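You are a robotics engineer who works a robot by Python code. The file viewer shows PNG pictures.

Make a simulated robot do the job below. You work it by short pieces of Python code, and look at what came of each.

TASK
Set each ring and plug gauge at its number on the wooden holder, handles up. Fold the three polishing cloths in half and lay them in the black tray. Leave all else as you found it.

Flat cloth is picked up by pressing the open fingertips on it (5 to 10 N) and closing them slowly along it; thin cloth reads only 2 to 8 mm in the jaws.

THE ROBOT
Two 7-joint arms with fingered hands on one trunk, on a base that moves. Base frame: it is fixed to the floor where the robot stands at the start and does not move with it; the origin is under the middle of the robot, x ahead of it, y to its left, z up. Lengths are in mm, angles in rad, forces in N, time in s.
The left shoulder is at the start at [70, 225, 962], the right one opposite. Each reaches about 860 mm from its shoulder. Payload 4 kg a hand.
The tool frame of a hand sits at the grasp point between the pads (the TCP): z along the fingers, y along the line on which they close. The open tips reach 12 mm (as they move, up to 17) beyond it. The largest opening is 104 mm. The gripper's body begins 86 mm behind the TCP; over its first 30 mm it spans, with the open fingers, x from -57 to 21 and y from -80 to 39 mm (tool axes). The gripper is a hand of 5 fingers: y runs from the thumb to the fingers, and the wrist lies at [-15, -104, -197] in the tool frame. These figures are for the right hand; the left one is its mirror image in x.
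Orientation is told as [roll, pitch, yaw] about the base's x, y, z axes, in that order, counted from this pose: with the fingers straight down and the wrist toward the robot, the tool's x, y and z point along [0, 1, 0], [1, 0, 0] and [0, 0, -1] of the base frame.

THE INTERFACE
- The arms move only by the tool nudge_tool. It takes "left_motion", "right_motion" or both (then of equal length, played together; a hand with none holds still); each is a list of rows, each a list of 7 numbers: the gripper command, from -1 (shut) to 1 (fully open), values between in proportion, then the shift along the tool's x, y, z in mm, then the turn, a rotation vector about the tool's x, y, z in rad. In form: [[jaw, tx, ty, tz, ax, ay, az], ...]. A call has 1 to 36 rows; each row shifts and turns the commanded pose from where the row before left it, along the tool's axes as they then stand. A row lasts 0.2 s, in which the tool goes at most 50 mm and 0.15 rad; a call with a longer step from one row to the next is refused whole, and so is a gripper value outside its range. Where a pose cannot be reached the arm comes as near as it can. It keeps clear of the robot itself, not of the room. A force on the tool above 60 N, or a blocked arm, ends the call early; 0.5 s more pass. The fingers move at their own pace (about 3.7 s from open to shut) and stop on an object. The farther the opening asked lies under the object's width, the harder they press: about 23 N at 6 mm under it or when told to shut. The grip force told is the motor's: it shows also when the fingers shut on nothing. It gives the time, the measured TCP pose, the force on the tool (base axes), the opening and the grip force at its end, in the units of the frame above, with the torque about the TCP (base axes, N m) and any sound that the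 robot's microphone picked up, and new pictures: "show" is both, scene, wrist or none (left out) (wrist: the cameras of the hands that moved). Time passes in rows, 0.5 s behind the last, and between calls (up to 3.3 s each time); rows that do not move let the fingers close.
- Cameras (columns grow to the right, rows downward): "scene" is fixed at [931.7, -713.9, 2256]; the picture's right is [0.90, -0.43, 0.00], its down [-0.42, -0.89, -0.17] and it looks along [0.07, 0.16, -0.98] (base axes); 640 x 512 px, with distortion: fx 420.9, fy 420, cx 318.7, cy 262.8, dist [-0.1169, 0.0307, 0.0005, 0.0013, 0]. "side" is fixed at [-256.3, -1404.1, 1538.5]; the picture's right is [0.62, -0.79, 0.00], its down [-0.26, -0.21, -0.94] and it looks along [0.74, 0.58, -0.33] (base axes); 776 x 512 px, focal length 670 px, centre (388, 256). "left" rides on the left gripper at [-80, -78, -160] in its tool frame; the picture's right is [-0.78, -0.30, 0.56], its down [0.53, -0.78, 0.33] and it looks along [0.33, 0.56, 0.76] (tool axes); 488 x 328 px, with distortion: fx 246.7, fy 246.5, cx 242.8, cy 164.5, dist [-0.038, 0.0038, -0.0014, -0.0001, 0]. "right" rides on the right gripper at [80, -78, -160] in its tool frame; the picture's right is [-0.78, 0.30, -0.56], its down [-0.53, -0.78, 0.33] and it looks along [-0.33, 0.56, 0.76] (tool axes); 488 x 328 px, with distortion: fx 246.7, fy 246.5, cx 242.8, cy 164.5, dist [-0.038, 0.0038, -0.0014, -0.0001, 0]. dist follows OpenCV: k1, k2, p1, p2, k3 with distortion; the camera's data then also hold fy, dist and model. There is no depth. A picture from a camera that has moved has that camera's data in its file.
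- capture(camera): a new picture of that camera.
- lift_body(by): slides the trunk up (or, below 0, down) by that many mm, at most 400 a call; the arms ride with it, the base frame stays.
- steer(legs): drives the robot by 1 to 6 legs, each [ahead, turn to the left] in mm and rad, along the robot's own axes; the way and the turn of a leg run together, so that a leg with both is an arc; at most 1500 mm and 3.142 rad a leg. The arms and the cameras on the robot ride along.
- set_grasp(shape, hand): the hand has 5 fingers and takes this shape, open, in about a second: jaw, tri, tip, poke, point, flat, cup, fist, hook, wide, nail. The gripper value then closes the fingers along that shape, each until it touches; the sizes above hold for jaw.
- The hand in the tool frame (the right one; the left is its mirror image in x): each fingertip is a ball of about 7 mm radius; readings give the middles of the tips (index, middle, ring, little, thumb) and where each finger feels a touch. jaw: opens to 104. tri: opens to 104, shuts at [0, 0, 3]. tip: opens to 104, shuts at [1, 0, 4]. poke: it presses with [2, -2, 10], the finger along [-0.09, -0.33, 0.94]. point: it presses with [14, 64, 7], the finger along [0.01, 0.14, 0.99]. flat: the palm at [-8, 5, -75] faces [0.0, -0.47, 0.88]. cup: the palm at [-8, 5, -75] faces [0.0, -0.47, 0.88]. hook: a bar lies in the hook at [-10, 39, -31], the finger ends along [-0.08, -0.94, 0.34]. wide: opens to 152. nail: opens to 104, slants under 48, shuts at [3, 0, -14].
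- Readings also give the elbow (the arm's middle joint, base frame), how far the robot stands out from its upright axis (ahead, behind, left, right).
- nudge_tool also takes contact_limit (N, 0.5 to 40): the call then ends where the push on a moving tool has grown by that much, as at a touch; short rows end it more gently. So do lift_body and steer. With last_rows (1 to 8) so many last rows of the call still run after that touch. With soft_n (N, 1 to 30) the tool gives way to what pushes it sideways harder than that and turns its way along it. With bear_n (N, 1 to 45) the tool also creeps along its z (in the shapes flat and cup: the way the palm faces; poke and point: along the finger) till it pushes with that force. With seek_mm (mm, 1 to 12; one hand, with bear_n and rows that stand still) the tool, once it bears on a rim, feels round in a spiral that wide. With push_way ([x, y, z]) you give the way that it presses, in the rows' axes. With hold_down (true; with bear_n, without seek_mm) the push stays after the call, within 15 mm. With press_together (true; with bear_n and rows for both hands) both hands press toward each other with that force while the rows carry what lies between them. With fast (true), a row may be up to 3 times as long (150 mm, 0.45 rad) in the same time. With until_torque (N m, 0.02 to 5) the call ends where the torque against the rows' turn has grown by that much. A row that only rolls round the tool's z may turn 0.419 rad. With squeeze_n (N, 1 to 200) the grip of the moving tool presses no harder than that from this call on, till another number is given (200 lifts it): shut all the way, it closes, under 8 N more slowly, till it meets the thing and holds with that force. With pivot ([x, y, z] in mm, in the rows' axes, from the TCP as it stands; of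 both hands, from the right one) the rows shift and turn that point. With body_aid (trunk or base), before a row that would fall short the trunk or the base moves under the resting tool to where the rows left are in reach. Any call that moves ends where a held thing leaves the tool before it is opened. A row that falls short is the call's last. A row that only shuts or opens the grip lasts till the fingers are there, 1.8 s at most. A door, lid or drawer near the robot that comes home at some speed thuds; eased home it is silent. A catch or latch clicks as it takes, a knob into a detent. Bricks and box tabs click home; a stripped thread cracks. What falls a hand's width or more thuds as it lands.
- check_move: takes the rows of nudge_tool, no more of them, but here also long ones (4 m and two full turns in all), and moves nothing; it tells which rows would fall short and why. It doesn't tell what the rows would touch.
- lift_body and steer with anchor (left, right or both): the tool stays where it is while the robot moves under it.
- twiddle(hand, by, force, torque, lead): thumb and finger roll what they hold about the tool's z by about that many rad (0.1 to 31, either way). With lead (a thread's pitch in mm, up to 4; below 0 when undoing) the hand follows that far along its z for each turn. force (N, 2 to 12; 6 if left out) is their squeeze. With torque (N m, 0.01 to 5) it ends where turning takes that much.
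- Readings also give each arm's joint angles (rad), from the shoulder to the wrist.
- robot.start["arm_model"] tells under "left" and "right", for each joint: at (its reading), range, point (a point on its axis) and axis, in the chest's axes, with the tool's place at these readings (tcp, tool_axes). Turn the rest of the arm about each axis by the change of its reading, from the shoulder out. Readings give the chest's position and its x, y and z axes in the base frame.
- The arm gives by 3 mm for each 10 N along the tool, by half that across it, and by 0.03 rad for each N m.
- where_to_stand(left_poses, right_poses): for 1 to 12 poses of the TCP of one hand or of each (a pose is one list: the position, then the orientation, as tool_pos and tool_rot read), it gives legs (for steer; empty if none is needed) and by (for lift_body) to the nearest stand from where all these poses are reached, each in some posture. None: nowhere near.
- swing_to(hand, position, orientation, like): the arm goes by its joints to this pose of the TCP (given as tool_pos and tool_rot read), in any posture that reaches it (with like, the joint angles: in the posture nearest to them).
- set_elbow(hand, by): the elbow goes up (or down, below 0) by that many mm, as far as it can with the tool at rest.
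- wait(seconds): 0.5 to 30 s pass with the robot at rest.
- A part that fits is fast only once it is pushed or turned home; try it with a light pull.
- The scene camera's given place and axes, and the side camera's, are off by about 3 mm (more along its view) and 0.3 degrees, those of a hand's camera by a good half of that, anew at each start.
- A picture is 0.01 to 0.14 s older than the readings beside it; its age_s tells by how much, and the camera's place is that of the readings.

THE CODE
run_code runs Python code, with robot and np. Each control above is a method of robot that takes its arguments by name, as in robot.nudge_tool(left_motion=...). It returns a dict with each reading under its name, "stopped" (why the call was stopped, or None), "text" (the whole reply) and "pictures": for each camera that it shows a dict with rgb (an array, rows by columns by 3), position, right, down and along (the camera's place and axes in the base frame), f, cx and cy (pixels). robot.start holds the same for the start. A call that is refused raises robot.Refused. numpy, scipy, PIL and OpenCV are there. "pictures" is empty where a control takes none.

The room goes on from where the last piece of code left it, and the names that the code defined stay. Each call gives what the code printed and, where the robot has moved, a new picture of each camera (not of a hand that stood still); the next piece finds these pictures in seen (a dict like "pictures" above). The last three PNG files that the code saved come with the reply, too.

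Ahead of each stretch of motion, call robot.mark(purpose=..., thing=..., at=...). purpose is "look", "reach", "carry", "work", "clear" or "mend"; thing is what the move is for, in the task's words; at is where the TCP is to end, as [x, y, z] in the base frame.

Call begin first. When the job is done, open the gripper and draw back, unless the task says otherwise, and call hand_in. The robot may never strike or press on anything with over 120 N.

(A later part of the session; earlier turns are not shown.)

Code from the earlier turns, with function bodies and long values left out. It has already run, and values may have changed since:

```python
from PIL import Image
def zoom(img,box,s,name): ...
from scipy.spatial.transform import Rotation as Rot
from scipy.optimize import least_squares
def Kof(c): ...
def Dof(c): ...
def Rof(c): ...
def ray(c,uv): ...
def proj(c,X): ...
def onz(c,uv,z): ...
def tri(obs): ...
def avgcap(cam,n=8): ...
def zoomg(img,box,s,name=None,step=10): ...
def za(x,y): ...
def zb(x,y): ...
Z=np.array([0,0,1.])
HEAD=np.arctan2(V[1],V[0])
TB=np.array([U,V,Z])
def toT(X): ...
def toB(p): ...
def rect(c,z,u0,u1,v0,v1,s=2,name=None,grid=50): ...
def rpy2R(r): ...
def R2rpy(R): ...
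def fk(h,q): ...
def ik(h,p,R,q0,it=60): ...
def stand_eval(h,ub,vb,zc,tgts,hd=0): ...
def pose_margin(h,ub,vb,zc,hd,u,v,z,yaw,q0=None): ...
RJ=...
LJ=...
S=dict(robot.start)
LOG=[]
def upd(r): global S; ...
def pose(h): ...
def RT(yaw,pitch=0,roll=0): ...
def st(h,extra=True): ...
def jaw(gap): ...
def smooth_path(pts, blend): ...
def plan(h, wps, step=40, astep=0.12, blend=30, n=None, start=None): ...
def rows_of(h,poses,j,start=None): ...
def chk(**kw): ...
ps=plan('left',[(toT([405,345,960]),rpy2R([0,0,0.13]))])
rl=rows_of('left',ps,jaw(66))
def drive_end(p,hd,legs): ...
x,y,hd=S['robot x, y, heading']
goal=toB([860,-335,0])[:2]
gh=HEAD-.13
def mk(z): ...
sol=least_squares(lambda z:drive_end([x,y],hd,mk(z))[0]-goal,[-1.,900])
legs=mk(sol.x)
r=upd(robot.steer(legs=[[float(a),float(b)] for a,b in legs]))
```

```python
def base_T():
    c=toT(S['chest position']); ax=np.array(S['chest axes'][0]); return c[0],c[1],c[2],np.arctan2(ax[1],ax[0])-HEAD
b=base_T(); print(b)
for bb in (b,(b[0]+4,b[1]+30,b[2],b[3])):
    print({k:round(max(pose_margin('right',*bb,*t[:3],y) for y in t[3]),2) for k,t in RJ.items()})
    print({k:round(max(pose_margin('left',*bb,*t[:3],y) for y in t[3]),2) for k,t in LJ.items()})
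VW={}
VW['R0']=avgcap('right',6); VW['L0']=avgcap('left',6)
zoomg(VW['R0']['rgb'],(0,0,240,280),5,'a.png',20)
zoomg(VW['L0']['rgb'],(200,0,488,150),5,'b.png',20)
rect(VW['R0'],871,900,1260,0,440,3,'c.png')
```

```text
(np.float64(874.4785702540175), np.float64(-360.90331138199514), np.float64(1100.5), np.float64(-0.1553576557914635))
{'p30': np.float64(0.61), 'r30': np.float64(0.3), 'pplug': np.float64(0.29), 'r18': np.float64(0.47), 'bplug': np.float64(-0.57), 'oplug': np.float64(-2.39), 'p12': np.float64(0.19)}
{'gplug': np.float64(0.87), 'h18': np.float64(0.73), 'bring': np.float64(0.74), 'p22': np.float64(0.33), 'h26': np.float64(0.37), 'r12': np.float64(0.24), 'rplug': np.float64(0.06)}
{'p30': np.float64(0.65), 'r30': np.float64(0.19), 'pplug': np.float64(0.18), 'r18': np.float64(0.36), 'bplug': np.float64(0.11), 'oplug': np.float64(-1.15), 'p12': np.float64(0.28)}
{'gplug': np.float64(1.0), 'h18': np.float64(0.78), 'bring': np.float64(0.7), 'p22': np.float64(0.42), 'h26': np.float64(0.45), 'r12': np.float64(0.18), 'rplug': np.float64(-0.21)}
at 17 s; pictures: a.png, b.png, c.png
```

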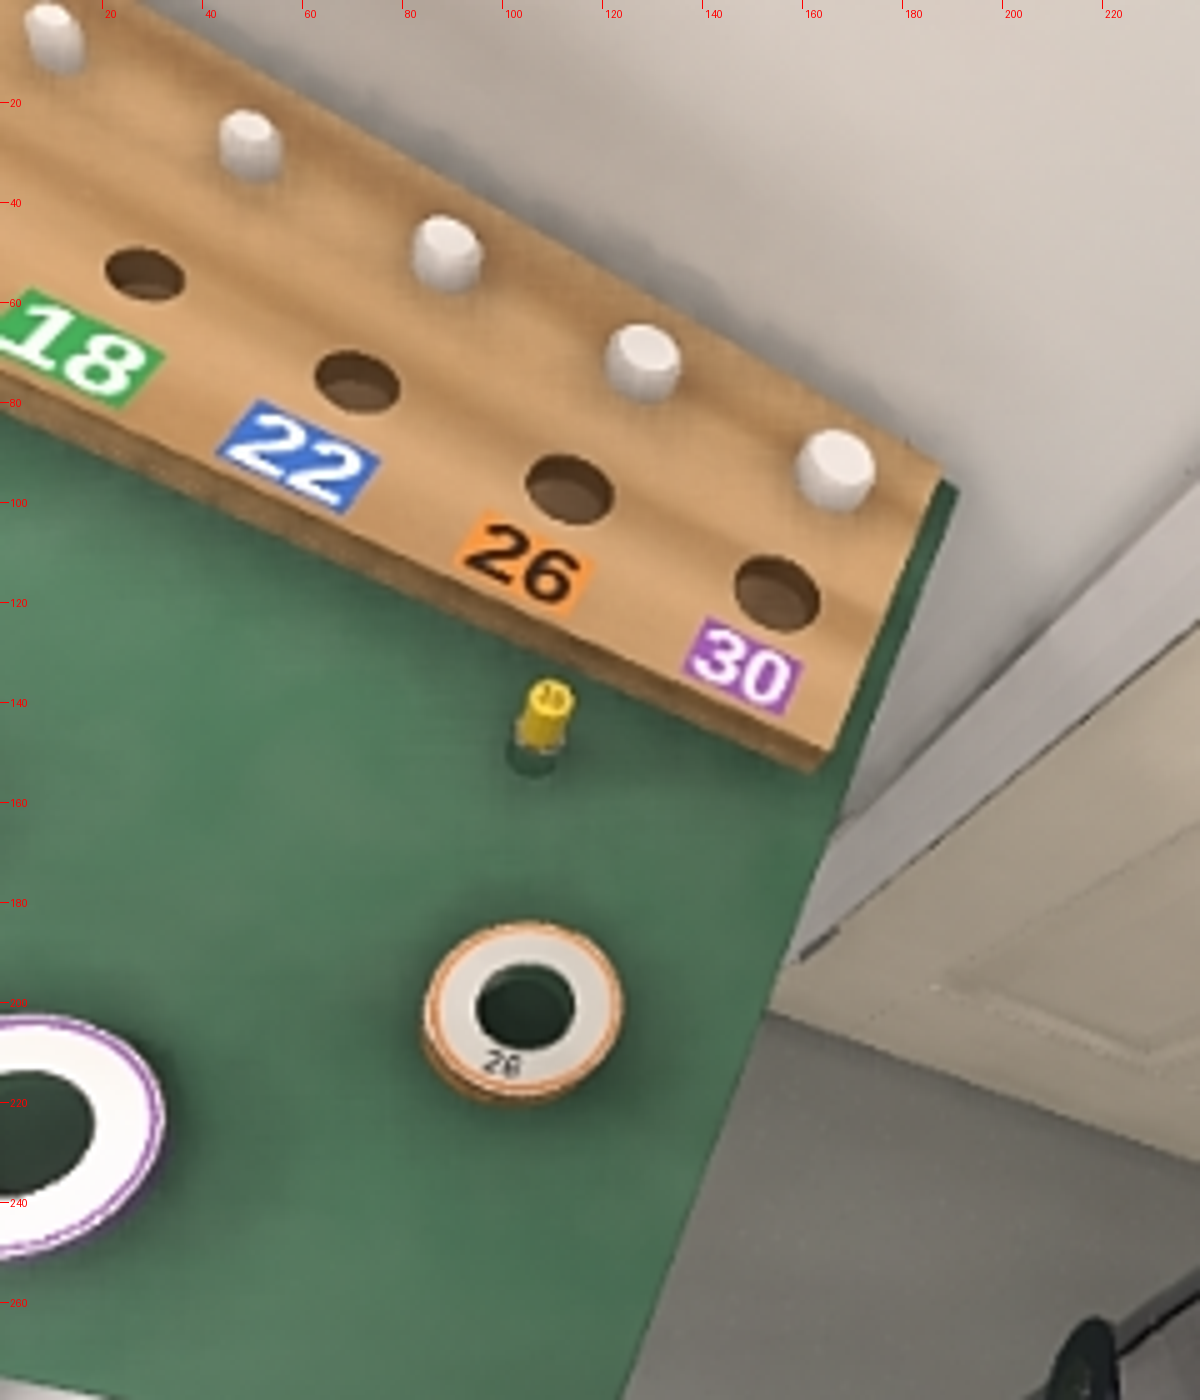

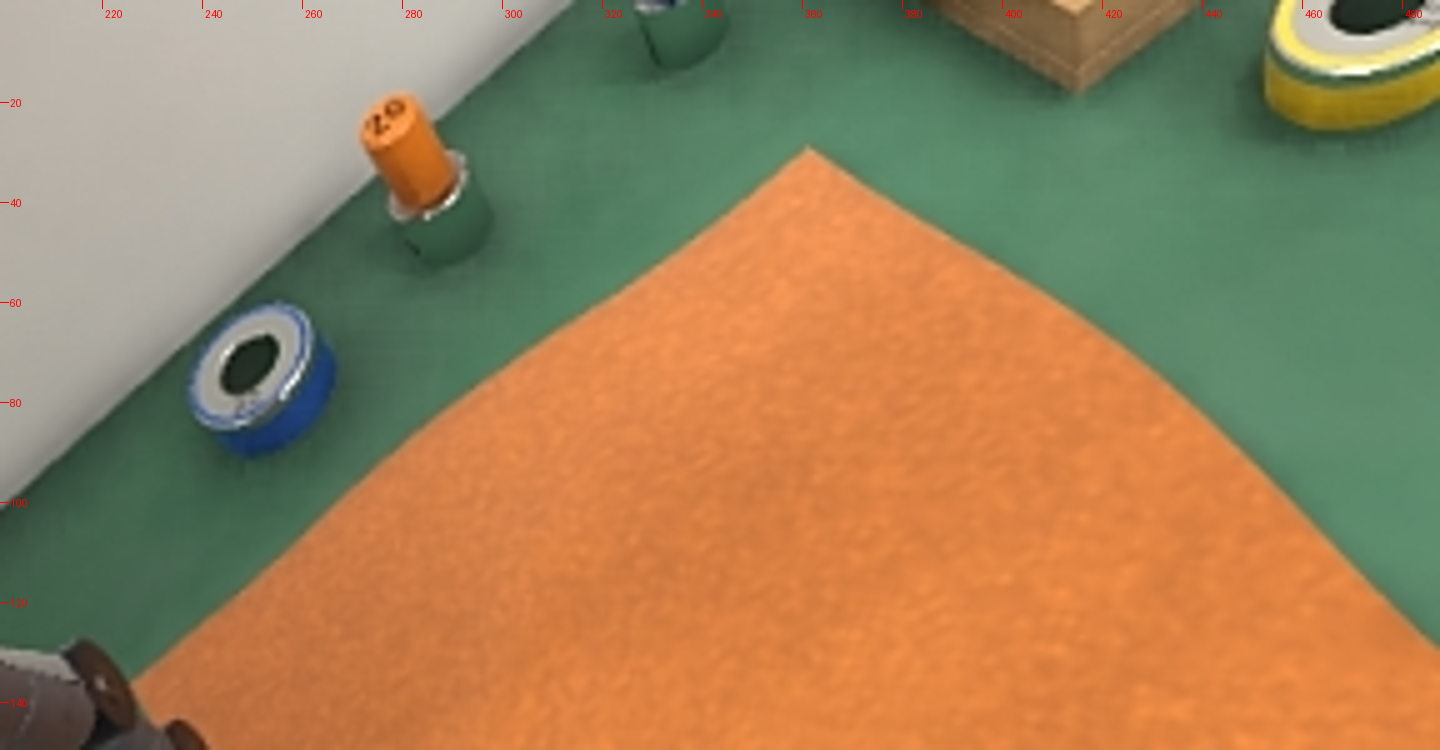

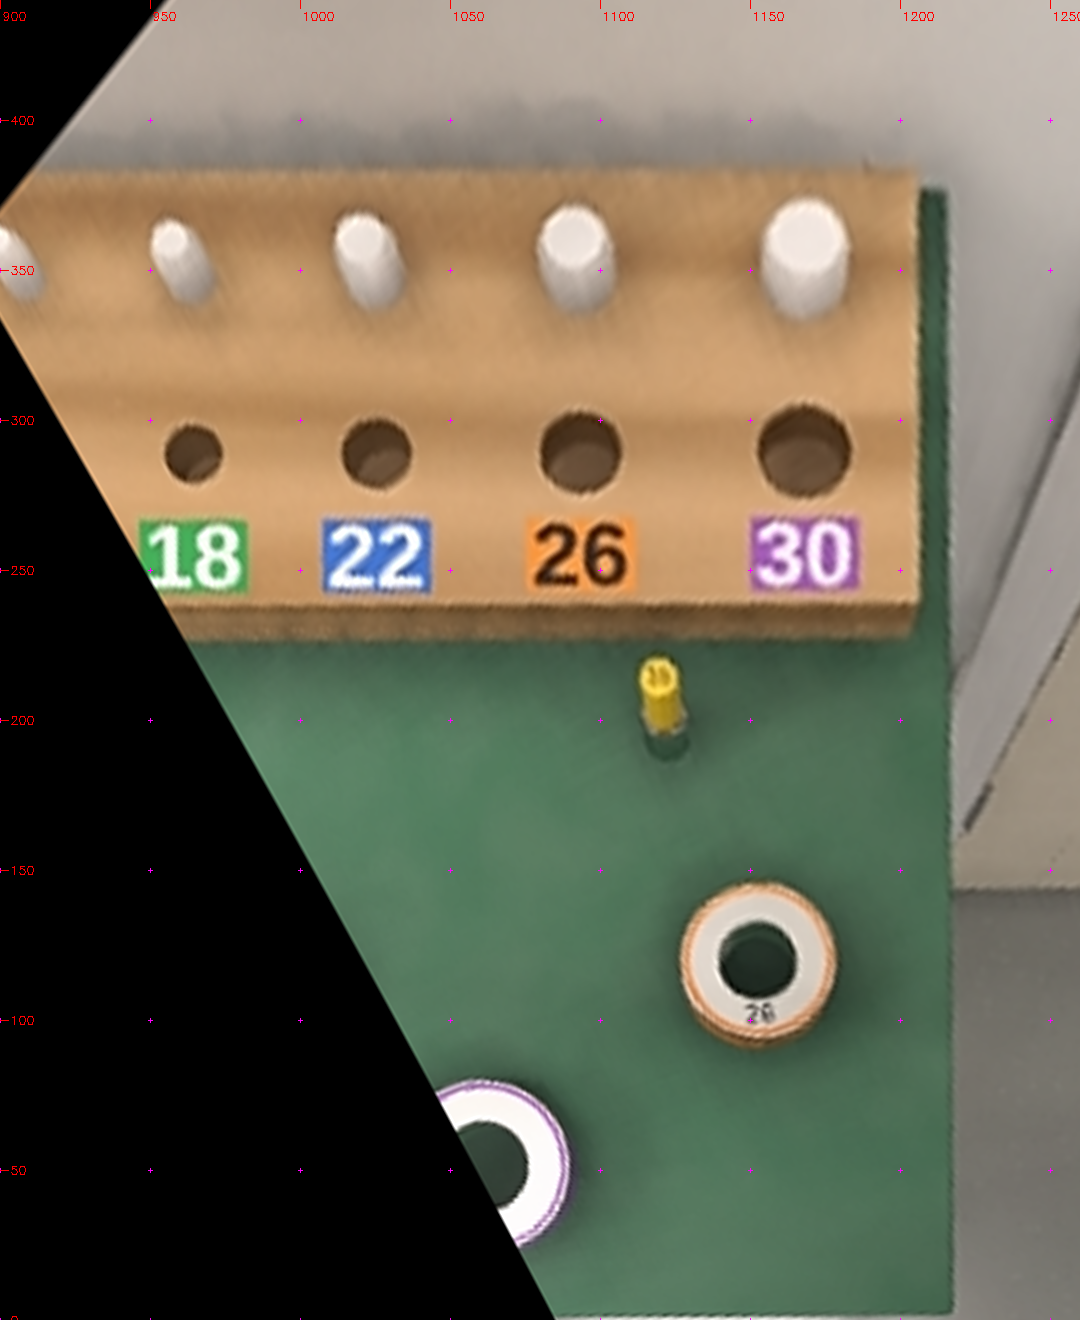

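```python
b=base_T()
for nm,t in {'r30':(1059,52,863),'r26':(1152,121,863),'r18':(977,121,863),'r15':(866,196,863),'r12':(922,53,863),'pplug':(982,52,895),'yplug':(1121,203,895),'rplug':(815,60,895),'p12':(856,344,910),'p15':(908,344,910),'h12':(856,290,930)}.items():
    print(nm,[round(float(pose_margin('right',*b,*t,y)),2) for y in(-.4,-.2,0,.2,.4,.6)],[round(float(pose_margin('left',*b,*t,y)),2) for y in(-.8,-.6,-.4,-.2,0,.2)])
def go(h,wps,j,step=40,astep=.12,blend=30,check=False,n=None,tail=0,**kw):
    ps=plan(h,wps,step,astep,blend,n); ps=ps+[ps[-1]]*tail; rows=rows_of(h,ps,j)
    if check:
        t=robot.check_move(**{h+'_motion':rows})['text']
        if not t.startswith('every row is in reach'): print('NOT MOVED',t); return None
    r=upd(robot.nudge_tool(**{h+'_motion':rows},**kw))
    ex=[l for l in r['text'].split('\n') if l.split(':')[0] not in robot.start and not l.startswith(('left_','right_'))]
    if ex: print(ex)
    return r
robot.mark(purpose='reach',thing='ring gauge 30',at=toB([1059.5,52,863]).tolist())
go('right',[((1075,60,990),.1),((1059.5,52,915),.2)],jaw(78),check=True,blend=60); st('right')
VW['R1']=avgcap('right',6); zoomg(VW['R1']['rgb'],(0,0,488,328),3,'a.png',20)
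```

```text
r30 [0.18, 0.15, 0.15, 0.16, 0.19, 0.23] [0.58, 0.52, 0.46, 0.39, 0.28, 0.19]
r26 [0.39, 0.39, 0.4, 0.44, 0.49, 0.55] [0.33, 0.28, 0.23, 0.16, 0.09, -0.07]
r18 [0.23, 0.36, 0.45, 0.45, 0.47, 0.5] [0.56, 0.55, 0.55, 0.49, 0.37, 0.26]
r15 [0.33, 0.44, 0.52, 0.57, 0.61, 0.64] [0.63, 0.59, 0.57, 0.57, 0.53, 0.41]
r12 [0.07, 0.18, 0.31, 0.29, 0.29, 0.31] [0.24, 0.22, 0.23, 0.25, 0.24, 0.13]
pplug [0.08, 0.2, 0.2, 0.2, 0.21, 0.24] [0.36, 0.36, 0.38, 0.34, 0.23, 0.13]
yplug [0.48, 0.61, 0.7, 0.73, 0.78, 0.85] [0.4, 0.37, 0.32, 0.26, 0.19, 0.11]
rplug [0.07, 0.17, 0.28, 0.4, 0.51, 0.51] [0.09, 0.05, 0.04, 0.04, 0.06, 0.09]
p12 [-0.17, 0.12, 0.19, 0.24, 0.26, 0.2] [0.76, 0.83, 0.88, 0.83, 0.72, 0.61]
p15 [0.22, 0.3, 0.35, 0.39, 0.41, 0.34] [0.68, 0.75, 0.78, 0.76, 0.71, 0.61]
h12 [0.21, 0.29, 0.35, 0.39, 0.42, 0.43] [0.94, 0.9, 0.82, 0.72, 0.61, 0.5]
["right joints allow a turn about the tool's z of: [2.443, -4.014]"]
right T [1059.    51.6  914.7] rot [0.003, 0.0, 0.203] F(uvz) [-0.6  2.  -0.6] gap 76.4 grip 0.0 stop None t 19.4
   q [1.375, 0.901, -1.311, 2.367, 0.993, -1.422, 1.091] elbow [1384. -150. 1063.] chest [ 874. -361. 1100.]
at 19 s; pictures: scene, right, side, a.png
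```

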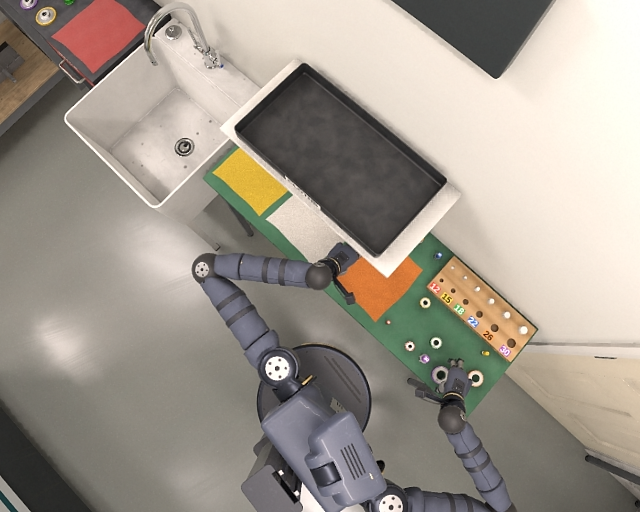

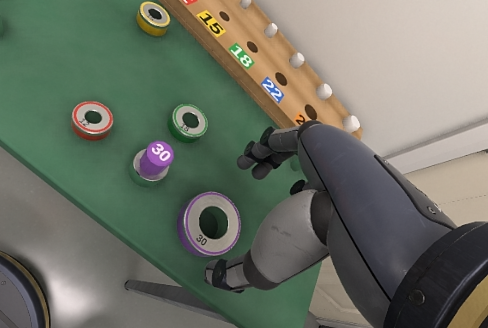

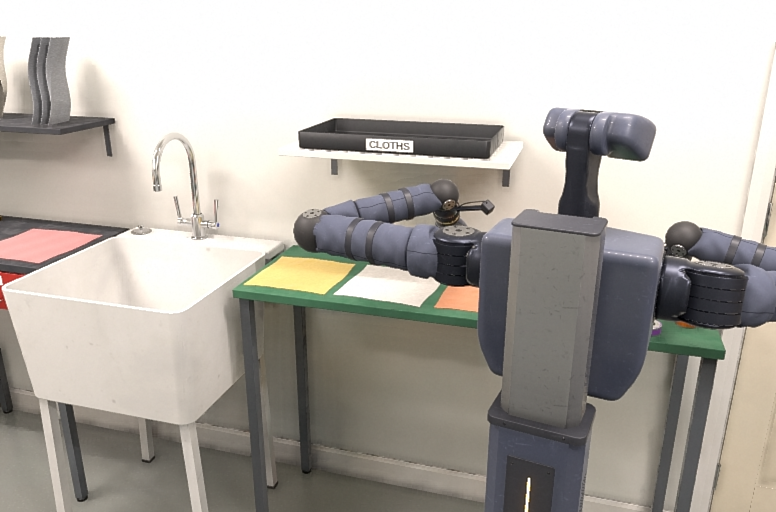

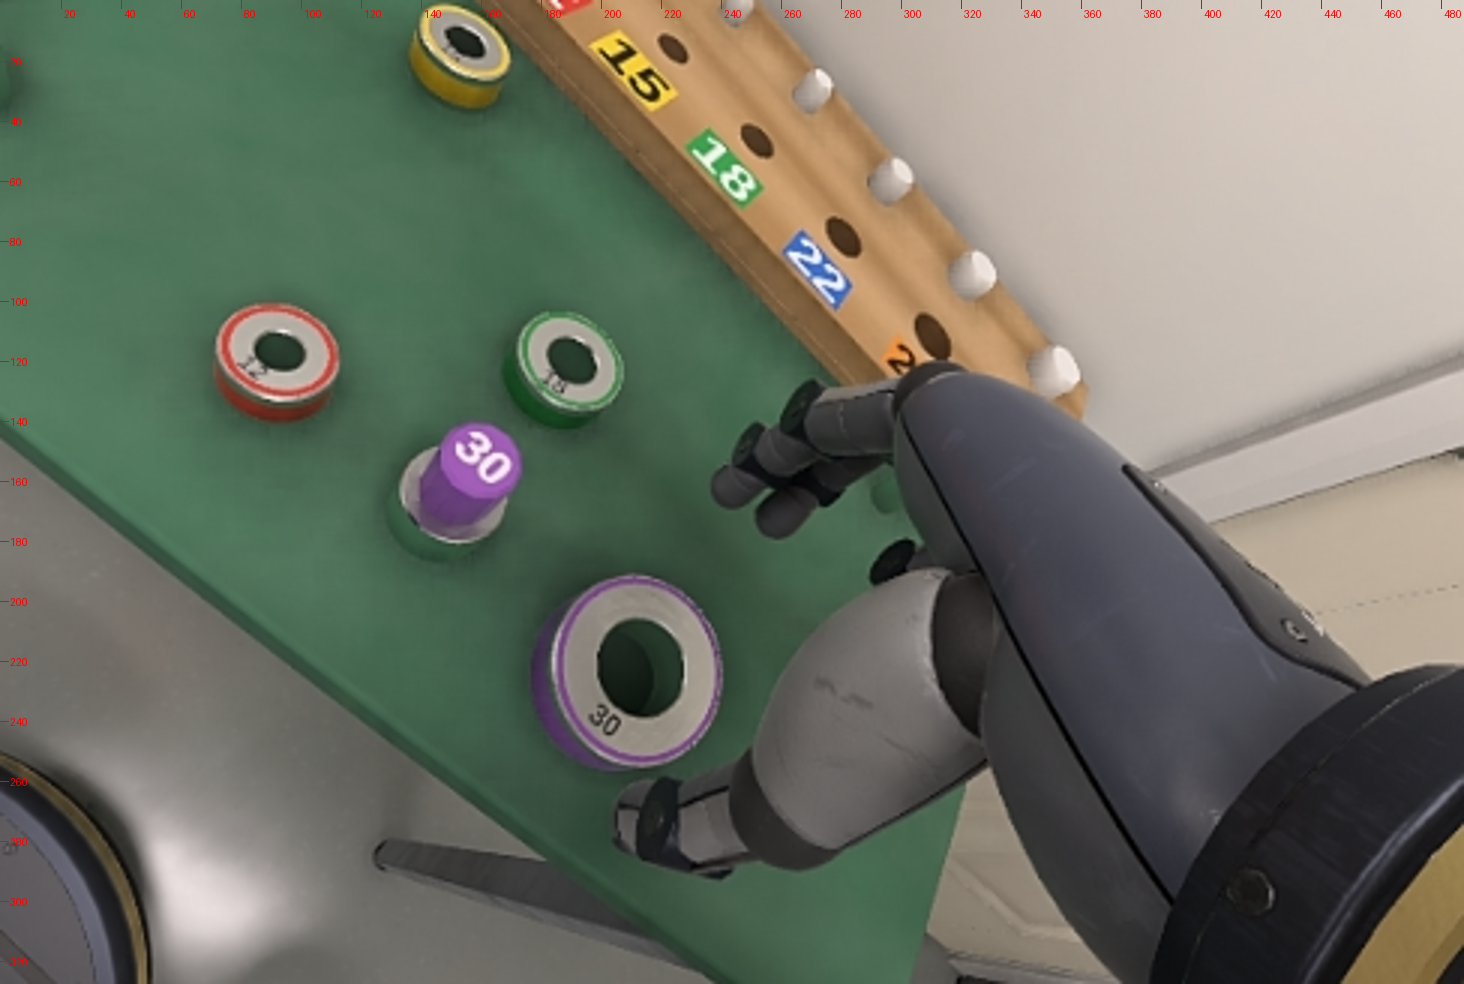

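```python
from scipy.ndimage import map_coordinates
SZ=[12,15,18,22,26,30]
FE={}
for n,u in zip(SZ,[857,908,964,1025.5,1093.5,1168]): FE[f'h{n}']=[u,289.5,871.,n/2+.65]
FE.update({'r30':[1059.5,52.4,868,15],'r26':[1152.3,121,868,13],'r18':[978.5,121,867.5,9],'r15':[866.5,195.8,867,7.5],'r12':[922.7,53.4,867,6],'r22':[638,350,867.5,11]})
CAL={'right':np.zeros(6),'left':np.zeros(6)}
def corr(c,d):
    c2=dict(c); R=Rof(c); c2['position']=np.array(c['position'])+d[:3]@R
    R2=Rot.from_rotvec(d[3:6]).as_matrix()@R; c2['right'],c2['down'],c2['along']=R2; return c2
def view(k): return corr(VW[k],CAL['right' if k[0]=='R' else 'left'])
def circ(f,n=48,dr=0,a0=0,a1=2*np.pi):
    a=np.linspace(a0,a1,n,endpoint=False); return np.stack([f[0]+(f[3]+dr)*np.cos(a),f[1]+(f[3]+dr)*np.sin(a),np.full(n,f[2])],1)
def fitcirc(c,f,pol=1,w=2.5,chan=None,it=4,fixr=False,a0=0,a1=2*np.pi):
    g=c['rgb'].astype(float); g=g@np.array(chan if chan is not None else [.5,.3,.2]); f=np.array(f,float); H,W=g.shape
    for k in range(it):
        Pp=proj(c,toB(circ(f,64,0,a0,a1))); Q=proj(c,toB(circ(f,64,0,a0+.01,a1+.01))); C=proj(c,toB(f[:3]))
        T=Q-Pp; T/=np.linalg.norm(T,axis=1)[:,None]; N=np.c_[T[:,1],-T[:,0]]; N*=np.sign(((Pp-C)*N).sum(1))[:,None]
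        ww=w if k<2 else 1.5
        s=np.arange(-ww-.5,ww+.51,.1); XY=Pp[:,None]+N[:,None]*s[None,:,None]
        ok=(XY[...,0].min(1)>1)&(XY[...,0].max(1)<W-2)&(XY[...,1].min(1)>1)&(XY[...,1].max(1)<H-2)
        if ok.sum()<30: return None
        pr=map_coordinates(g,[XY[...,1],XY[...,0]],order=3,mode='nearest'); gr=pol*(pr[:,10:]-pr[:,:-10]); j=gr.argmax(1); m=gr.max(1)
        ok&=(m>.4*np.percentile(m[ok],75))&(m>6)&(j>0)&(j<gr.shape[1]-1)
        if ok.sum()<20: return None
        E=Pp+N*s[j+5][:,None]; X=toT(onz(c,E[ok],f[2]))
        fun=(lambda x:np.hypot(X[:,0]-x[0],X[:,1]-x[1])-f[3]) if fixr else (lambda x:np.hypot(X[:,0]-x[0],X[:,1]-x[1])-x[2])
        so=least_squares(fun,f[[0,1,3]],loss='soft_l1',f_scale=.2); f[[0,1]]=so.x[:2]
        if not fixr: f[3]=so.x[2]
    return f,int(ok.sum()),float(np.median(np.abs(so.fun)))
OBS={}
def measure(k,names,show=True):
    c=view(k)
    for n in names:
        o=fitcirc(c,FE[n])
        if o is None: print(k,n,'none'); continue
        f,cnt,res=o; good=cnt>=50 and res<.25
        if good: OBS[k,n]=(proj(c,toB(f[:3])),f[3]/np.linalg.norm(toB(f[:3])-c['position']))
        if show: print(k,n,f.round(2),'d',(f-FE[n])[:2].round(2),cnt,round(res,2),'' if good else 'skipped')
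def overlay(c,fs,box,s,name,pts=()):
    from PIL import ImageDraw
    im=zoomg(c['rgb'],box,s,None,20); d=ImageDraw.Draw(im)
    for f in fs:
        for x,y in proj(c,toB(circ(f,40))): X=(x-box[0]+.5)*s;Y=(y-box[1]+.5)*s; d.ellipse([X-1,Y-1,X+1,Y+1],fill=(0,255,255))
    for x,y in pts: X=(x-box[0]+.5)*s;Y=(y-box[1]+.5)*s; d.ellipse([X-1,Y-1,X+1,Y+1],fill=(255,255,0))
    im.save(name)
measure('R0',['h18','h22','h26','h30','r26','r30']); measure('R1',['h15','h18','h22','h26','r30','r18','r15','r12']); measure('L0',['r22'])
for n in ['h18','h22','h26','r30']:
    if ('R0',n) in OBS and ('R1',n) in OBS:
        X,e=tri([(view(k),OBS[k,n][0]) for k in('R0','R1')]); print(n,toT(X),e)
def tips_px(c,h,St=None):
    St=St or S; p=np.array(St[h+'_tool_pos']);R=rpy2R(St[h+'_tool_rot']); out=[]
    for i in(0,1,4):
        X=p+R@np.array(St[h+'_fingertips'][i]); dd=X-c['position']; dd/=np.linalg.norm(dd); a=np.cross(dd,Z);a/=np.linalg.norm(a);bb=np.cross(dd,a)
        out+=[proj(c,X+7*(a*np.cos(t)+bb*np.sin(t))) for t in np.linspace(0,6.28,30)]
    return out
overlay(view('R1'),[FE['r30'],[1059.5,52.4,848,29.5],[1059.5,52.4,866,29.5],[982,52,848,15],[982,52,872,15],[982,52,900,10.5]],(110,120,290,300),7,'a.png',tips_px(view('R1'),'right'))
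```

```text
R0 h18 [964.53 288.57 871.     9.61] d [ 0.53 -0.93] 64 0.07 
R0 h22 [1025.62  288.63  871.     11.66] d [ 0.12 -0.87] 64 0.13 
R0 h26 [1093.6   289.    871.     13.67] d [ 0.1 -0.5] 64 0.18 
R0 h30 [1168.1   289.39  871.     15.6 ] d [ 0.1  -0.11] 64 0.17 
R0 r26 [1152.61  120.5   868.     13.17] d [ 0.31 -0.5 ] 64 0.14 
R0 r30 [1060.34   51.31  868.     15.34] d [ 0.84 -1.09] 33 0.09 skipped
R1 h15 [909.88 290.71 871.     8.04] d [1.88 1.21] 64 0.14 
R1 h18 [965.66 290.93 871.     9.67] d [1.66 1.43] 64 0.02 
R1 h22 [1027.1   291.03  871.     11.64] d [1.6  1.53] 64 0.02 
R1 h26 [1095.36  291.42  871.     13.53] d [1.86 1.92] 60 0.15 
R1 r30 [1062.34   52.61  868.     15.2 ] d [2.84 0.21] 64 0.1 
R1 r18 [981.41 120.52 867.5    9.02] d [ 2.91 -0.48] 64 0.12 
R1 r15 [868.98 195.3  867.     7.27] d [ 2.48 -0.5 ] 64 0.16 
R1 r12 [926.04  52.81 867.     6.12] d [ 3.34 -0.59] 64 0.08 
L0 r22 [639.34 344.1  867.5   11.05] d [ 1.34 -5.9 ] 64 0.21 
h18 [965.93 286.66 873.74] [array([0.1, 0.1]), array([-0. , -0.1])]
h22 [1026.58  286.71  873.76] [array([0.1, 0.1]), array([-0. , -0.1])]
h26 [1094.02  287.17  873.67] [array([0., 0.]), array([-0. , -0.1])]
at 19 s; pictures: a.png
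```

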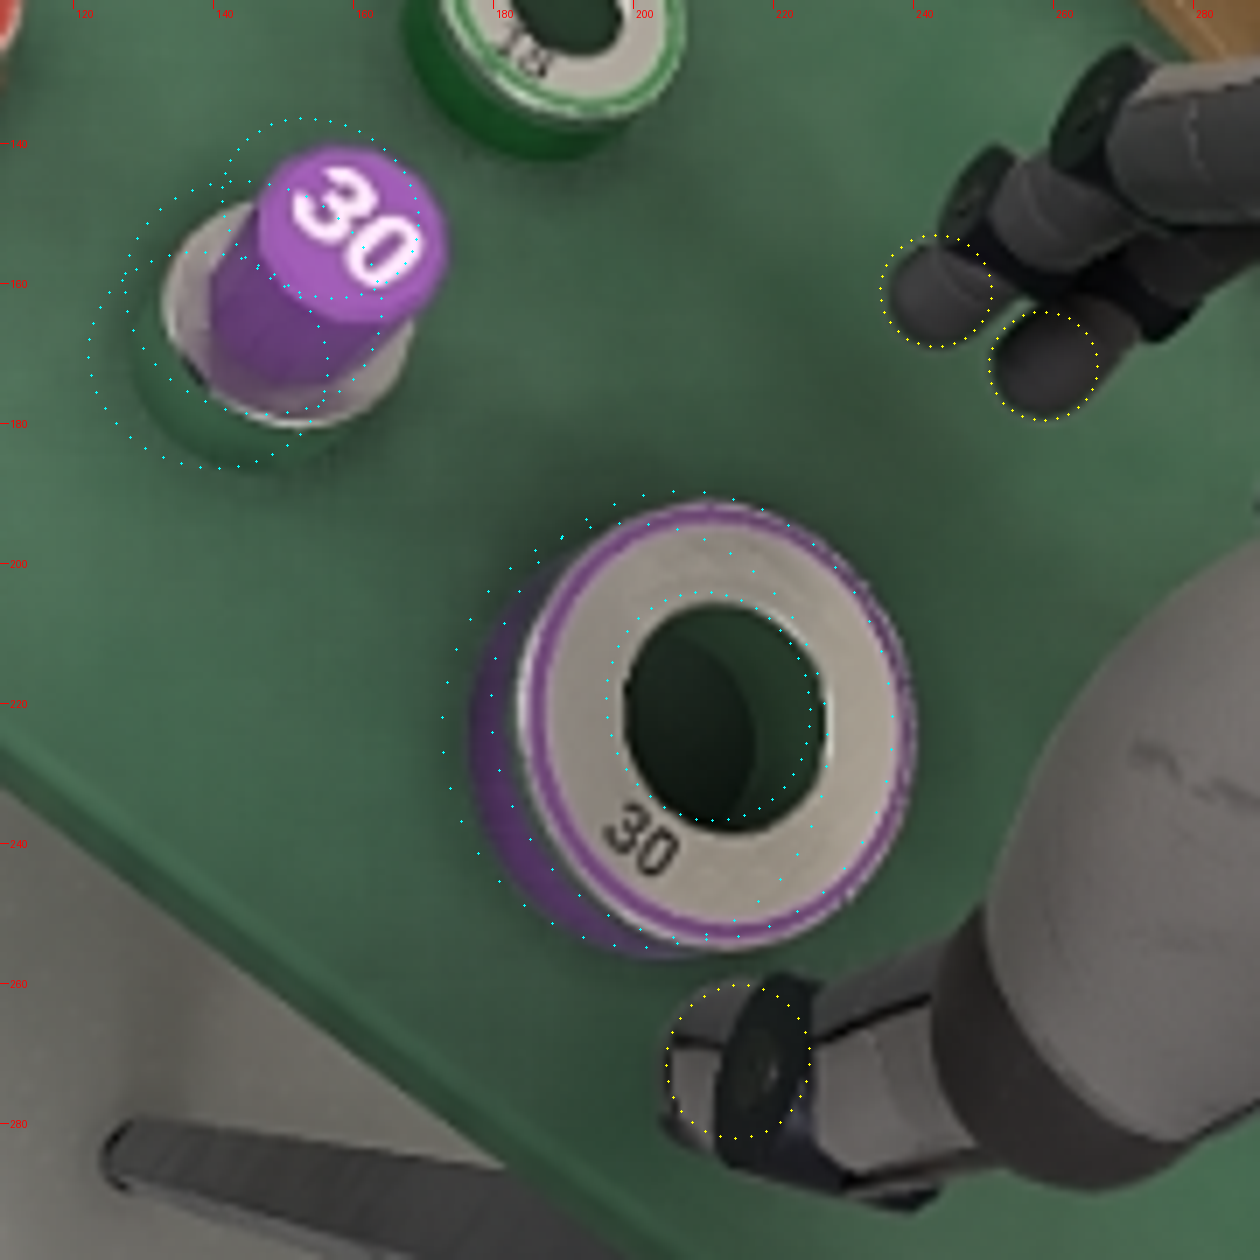

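```python
def BA(show=True):
    views=sorted({k for k,n in OBS}); feats=sorted({n for k,n in OBS})
    zg=lambda n:'h' if n[0]=='h' else ('r' if n[0]=='r' else n)
    zs=sorted({zg(n) for n in feats}); nv=len(views); nf=len(feats)
    z0={g:np.mean([FE[n][2] for n in feats if zg(n)==g]) for g in zs}
    x0=np.r_[CAL['right'],CAL['left'],np.zeros(6*nv),np.ravel([FE[n][:2] for n in feats]),[z0[g] for g in zs]]
    sc=np.array([1.7]*3+[.003]*3); sv=np.array([.4]*3+[.0008]*3)
    def un(x):
        dv=x[12:12+6*nv].reshape(nv,6); uv=x[12+6*nv:12+6*nv+2*nf].reshape(nf,2); zz=dict(zip(zs,x[12+6*nv+2*nf:]))
        return dv,{n:np.r_[uv[i],zz[zg(n)]] for i,n in enumerate(feats)},zz
    def fun(x):
        dv,F,zz=un(x); out=[x[:6]/sc,x[6:12]/sc,(dv/sv).ravel()]
        for i,k in enumerate(views):
            cal=x[:6] if k[0]=='R' else x[6:12]; c=corr(VW[k],cal+dv[i]); ns=[n for kk,n in OBS if kk==k]
            out.append(((proj(c,toB(np.array([F[n] for n in ns])))-np.array([OBS[k,n][0] for n in ns]))/.15).ravel())
        for k,X,uv in TIPOBS:
            cal=x[:6] if k[0]=='R' else x[6:12]; out.append((proj(corr(VW[k],cal),X)-uv)/.6)
        out.append(np.array([(zz[g]-z0[g])/4 for g in zs]))
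        if 'h' in zz and 'r' in zz: out.append([(zz['h']-zz['r']-4)/1.5])
        return np.concatenate(out)
    so=least_squares(fun,x0,loss='soft_l1',f_scale=2,x_scale='jac',max_nfev=30); dv,F,zz=un(so.x)
    CAL['right'],CAL['left']=so.x[:6],so.x[6:12]
    for n in F: FE[n][:3]=list(F[n])
    for n in FE:
        if n not in F and zg(n) in zz: FE[n][2]=zz[zg(n)]
    global DV; DV=dict(zip(views,dv))
    if show:
        print('cost',round(so.cost,1),'n',len(so.fun))
        for h in CAL: print(h,CAL[h][:3].round(2),(CAL[h][3:]*1000).round(1))
        print({n:np.round(F[n],1).tolist() for n in F})
TIPOBS=[]
def tipfit(k,h,St=None,which=(0,1)):
    St=St or S; c=view(k); p=np.array(St[h+'_tool_pos']);R=rpy2R(St[h+'_tool_rot'])
    g=c['rgb'].astype(float); g=g[...,1]-.5*(g[...,0]+g[...,2])
    for i in which:
        X=p+R@np.array(St[h+'_fingertips'][i]); C=proj(c,X); rp=7*c['f']/np.linalg.norm(X-c['position']); E=[]
        for t in np.linspace(0,2*np.pi,72,endpoint=False):
            s=np.arange(rp-3.5,rp+3,.1); xy=C+np.c_[np.cos(t)*s,np.sin(t)*s]; pr=map_coordinates(g,[xy[:,1],xy[:,0]],order=1)
            if pr[-1]>12 and pr[0]<6: j=np.argmax(pr>(pr[-1]+pr[0])/2); E.append(xy[j])
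        E=np.array(E)
        if len(E)<20: print('tip',i,'too few',len(E)); continue
        so=least_squares(lambda x:np.linalg.norm(E-x[:2],axis=1)-x[2],np.r_[C,rp],loss='soft_l1',f_scale=.2)
        print('tip',i,len(E),'d px',(so.x[:2]-C).round(2),'r',round(so.x[2],2),round(rp,2)); TIPOBS.append((k,X,so.x[:2]))
tipfit('R1','right')
BA()
```

```text
tip 0 53 d px [0.71 0.42] r 7.71 7.96
tip 1 42 d px [ 0.69 -0.5 ] r 7.98 7.73
cost 0.9 n 65
right [-0.67 -0.02  0.41] [ 0.2 -0.4  0.2]
left [-0.  0.  0.] [-0.  0. -0.]
{'h15': [910.6, 286.7, 872.8], 'h18': [965.6, 287.0, 872.8], 'h22': [1026.3, 287.1, 872.8], 'h26': [1093.8, 287.5, 872.8], 'h30': [1167.9, 287.8, 872.8], 'r12': [926.4, 51.7, 868.6], 'r15': [870.0, 192.6, 868.6], 'r18': [981.2, 119.1, 868.6], 'r22': [639.5, 342.7, 868.6], 'r26': [1152.5, 120.3, 868.6], 'r30': [1061.6, 52.0, 868.6]}
at 19 s; pictures: none, as the robot has not moved
```

```python
def hold(h,j,n=1,**kw): return go(h,[(toT(pose(h)[0]),None)],j,n=n,**kw) if False else upd(robot.nudge_tool(**{h+'_motion':[[float(j),0,0,0,0,0,0]]*n},**kw))
def extra(r): print([l for l in r['text'].split('\n') if l.split(':')[0] not in robot.start and 'allow a turn' not in l])
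robot.mark(purpose='reach',thing='ring gauge 30',at=toB([1061.6,52,863.5]).tolist())
ps=plan('right',[((1061.6,52,890),.2),((1061.6,52,863.5),.2)],step=20)
rows=rows_of('right',ps,jaw(76))+[[jaw(76),0,0,0,0,0,0],[-1,0,0,0,0,0,0]]
r=upd(robot.nudge_tool(right_motion=rows,squeeze_n=18)); st('right'); extra(r); print(S['right_fingertips'])
VW['R2']=avgcap('right',6); zoomg(VW['R2']['rgb'],(100,60,400,320),4,'a.png',20)
measure('R2',['r30','r18','r12','r15','h18','h22','h15'])
```

```text
right T [1061.7   52.6  863.4] rot [0.002, 0.002, 0.201] F(uvz) [ 1.2  1.1 -0.5] gap 47.1 grip 18.1 stop None t 22.4
   q [1.274, 0.915, -1.403, 2.354, 0.826, -1.337, 1.108] elbow [1386. -160. 1041.] chest [ 874. -361. 1101.]
['left_mean force: [-0.21, -1.3, -0.14]', 'right_mean force: [0.32, -0.42, -0.19]', 'right_touch: [[8.9, 25.3, 4.3], [-7.0, 25.4, 4.1], -, -, [-0.1, -28.8, 3.4]]']
[[9.1, 31.1, 4.5], [-9.3, 29.8, 3.8], [-25.1, -7.4, -59.8], [-35.7, -7.1, -65.9], [0.0, -33.9, 2.7]]
R2 r30 [1061.82   52.41  868.6    15.14] d [0.26 0.4 ] 64 0.09 
R2 r18 [981.24 118.89 868.6    8.87] d [ 0.07 -0.2 ] 63 0.12 
R2 r12 [926.87  51.35 868.6    5.89] d [ 0.43 -0.39] 64 0.09 
R2 r15 none
R2 h18 [965.84 286.93 872.75   9.53] d [ 0.2  -0.03] 64 0.13 
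R2 h22 [1026.42  287.12  872.75   11.42] d [0.08 0.07] 64 0.15 
R2 h15 none
at 22 s; pictures: scene, right, side, a.png
```

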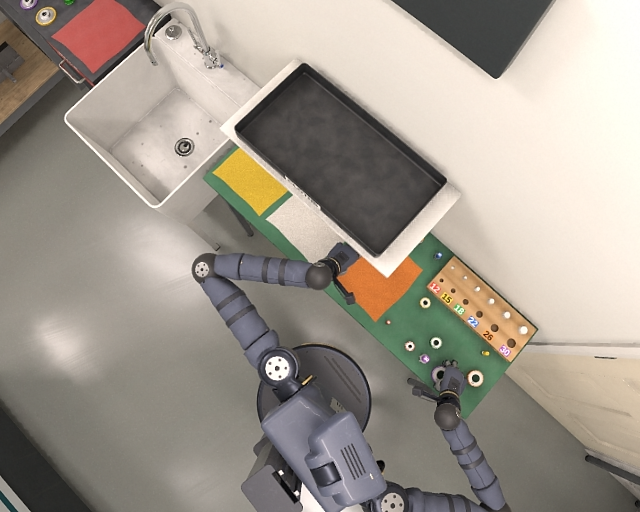

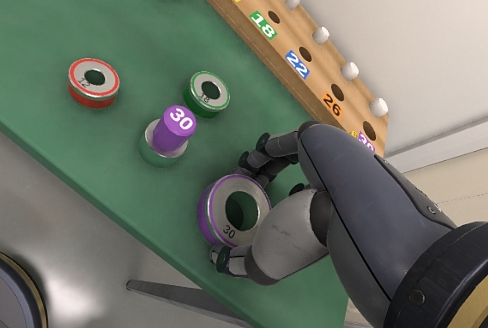

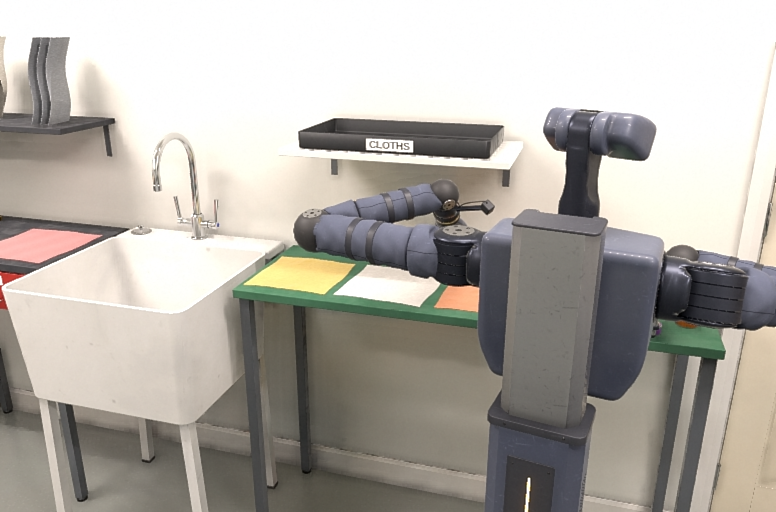

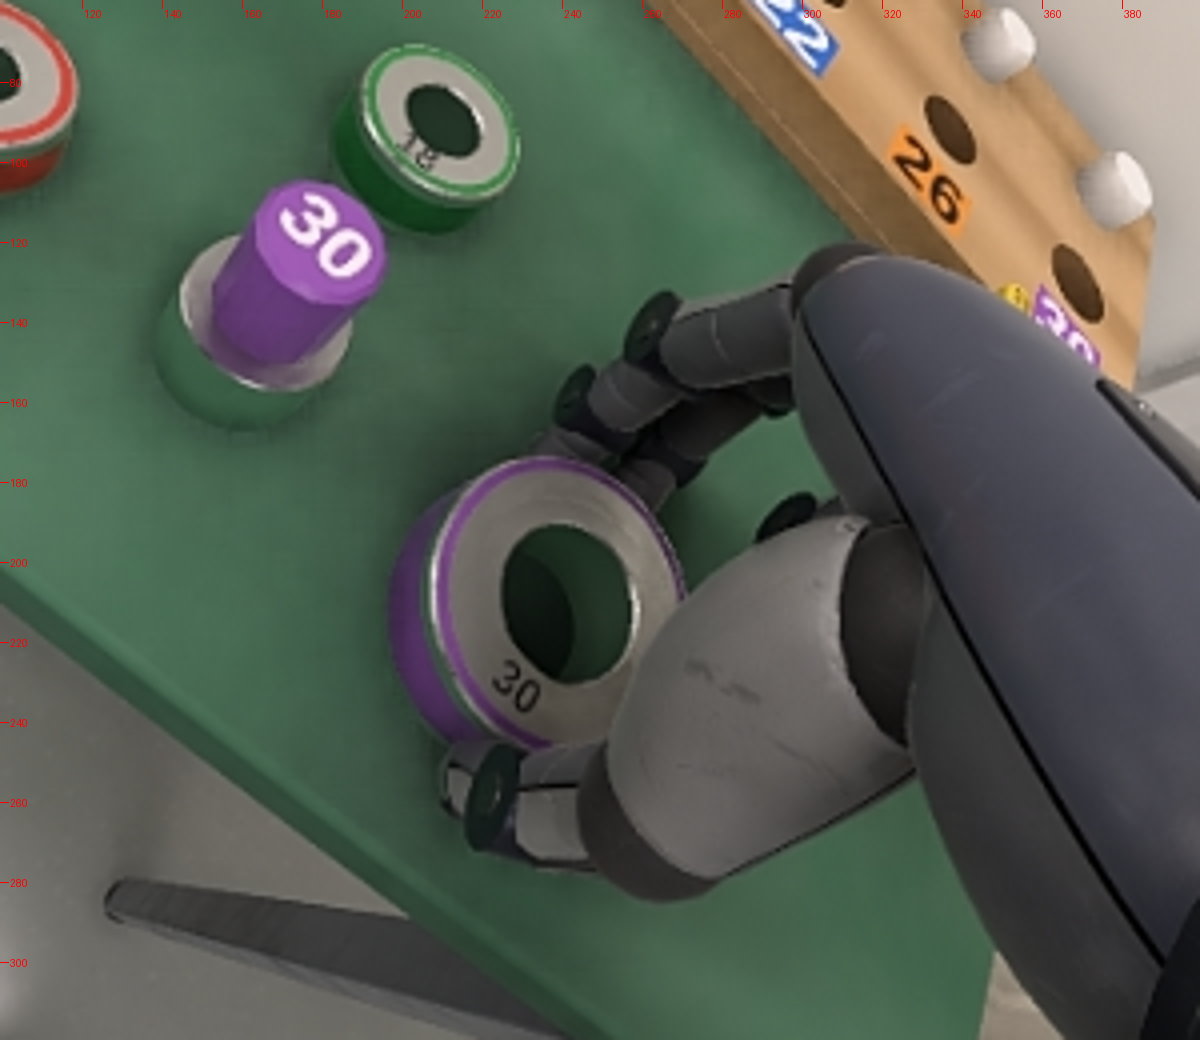

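```python
OBS.pop(('R2','r30'),None); measure('R2',['h26','h30'])
BA()
for n in SZ: FE[f'p{n}']=[FE[f'h{n}'][0],FE[f'h{n}'][1]+54.5,891.,n/2-2.5]
ims=[]
from PIL import ImageDraw
def tile(items,name,s=10,half=16,cols=4):
    # items: (cam, centre(bench), [circles], extra px)
    W=2*half*s; im=Image.new('RGB',(W*min(cols,len(items)),W*((len(items)+cols-1)//cols)))
    for i,it in enumerate(items):
        c,cen,fs=it[:3]; x,y=np.round(proj(c,toB(cen))).astype(int); box=(x-half,y-half,x+half,y+half)
        t=Image.fromarray(c['rgb']).crop(box).resize((W,W),Image.BICUBIC); d=ImageDraw.Draw(t)
        for f in fs:
            for a,b_ in proj(c,toB(circ(f,30))): X=(a-box[0]+.5)*s;Y=(b_-box[1]+.5)*s; d.ellipse([X-1,Y-1,X+1,Y+1],fill=(0,255,255))
        im.paste(t,((i%cols)*W,(i//cols)*W))
    im.save(name)
def pegc(n):
    f=FE[f'p{n}']; return [f,[f[0],f[1],FE['h30'][2],n/2-.5]]
tile([(view(k),[*FE[f'p{n}'][:2],882],pegc(n)) for k in('R0','R1','R2') for n in(18,22,26,30)],'a.png',s=11)
```

```text
R2 h26 [1094.12  287.57  872.75   13.47] d [0.28 0.1 ] 64 0.14 
R2 h30 [1168.28  287.81  872.75   15.58] d [ 0.37 -0.04] 64 0.23 
cost 2.0 n 83
right [-0.55 -0.12  0.16] [0.6 0.2 0.7]
left [ 0. -0.  0.] [ 0. -0.  0.]
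{'h15': [910.6, 286.0, 873.0], 'h18': [965.6, 286.4, 873.0], 'h22': [1026.2, 286.5, 873.0], 'h26': [1093.7, 286.9, 873.0], 'h30': [1167.8, 287.3, 873.0], 'r12': [926.4, 51.6, 868.4], 'r15': [869.8, 192.7, 868.4], 'r18': [981.1, 119.2, 868.4], 'r22': [639.5, 343.0, 868.4], 'r26': [1152.4, 120.0, 868.4], 'r30': [1061.8, 52.0, 868.4]}
at 22 s; pictures: a.png
```

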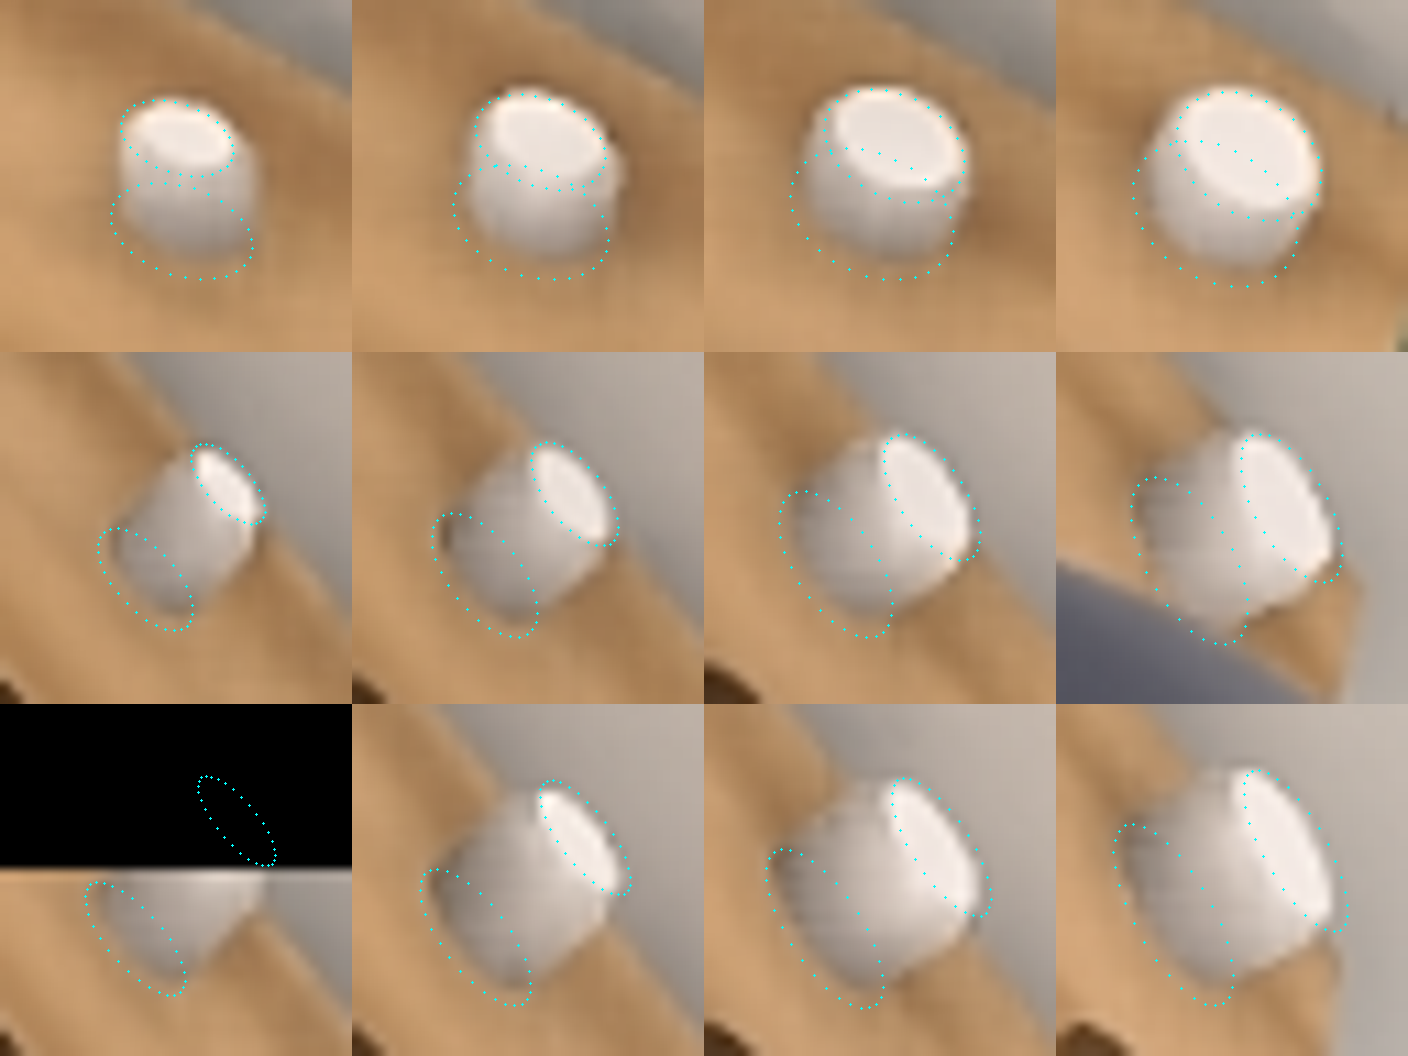

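```python
for n in SZ: FE[f'p{n}']=[FE[f'h{n}'][0]-.3,FE[f'h{n}'][1]+56.5,889.,n/2-3]
PO={}
for k in('R0','R1','R2'):
    for n in(15,18,22,26,30):
        c=view(k); o=fitcirc(c,FE[f'p{n}'],pol=-1,chan=[0,.3,.7],w=1.5)
        if o is not None and o[1]>30: print(k,n,o[0].round(2),(o[0][:2]-FE[f'h{n}'][:2]).round(2),o[1],round(o[2],2)); PO[k,n]=proj(c,toB(o[0][:3]))
for n in(18,22,26,30):
    X,e=tri([(view(k),PO[k,m]) for k,m in PO if m==n]); print(n,toT(X),toT(X)-FE[f'h{n}'][:3],e)
```

```text
R0 15 [909.88 344.11 889.     4.27] [-0.74 58.11] 36 0.11
R0 18 [965.07 344.21 889.     5.71] [-0.58 57.86] 43 0.17
R0 22 [1026.06  343.84  889.      8.3 ] [-0.18 57.32] 37 0.18
R0 26 [1093.3   344.97  889.      9.69] [-0.44 58.02] 59 0.21
R0 30 [1167.35  344.64  889.     12.17] [-0.44 57.36] 49 0.28
R1 18 [965.54 344.04 889.     5.57] [-0.11 57.68] 54 0.22
R1 22 [1026.05  344.26  889.      7.56] [-0.18 57.74] 60 0.17
R1 26 [1093.57  344.05  889.      9.95] [-0.17 57.1 ] 46 0.08
R1 30 [1167.44  344.25  889.     11.9 ] [-0.36 56.97] 47 0.26
R2 22 [1026.16  344.18  889.      7.55] [-0.07 57.67] 56 0.01
R2 26 [1093.63  344.5   889.      9.77] [-0.1  57.55] 52 0.18
R2 30 [1167.37  344.88  889.     11.78] [-0.42 57.6 ] 53 0.16
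18 [965.38 343.91 889.19] [-0.26 57.55 16.15] [array([0.1, 0.1]), array([-0. , -0.2])]
22 [1026.08  343.71  889.2 ] [-0.15 57.2  16.16] [array([-0., -0.]), array([-0. ,  0.1]), array([-0., -0.])]
26 [1093.57  344.78  888.89] [-0.16 57.83 15.85] [array([0.1, 0.2]), array([ 0.1, -0.2]), array([-0.1, -0.1])]
30 [1167.38  344.57  889.01] [-0.41 57.29 15.97] [array([0., 0.]), array([ 0. , -0.1]), array([-0. ,  0.1])]
at 22 s; pictures: none, as the robot has not moved
```

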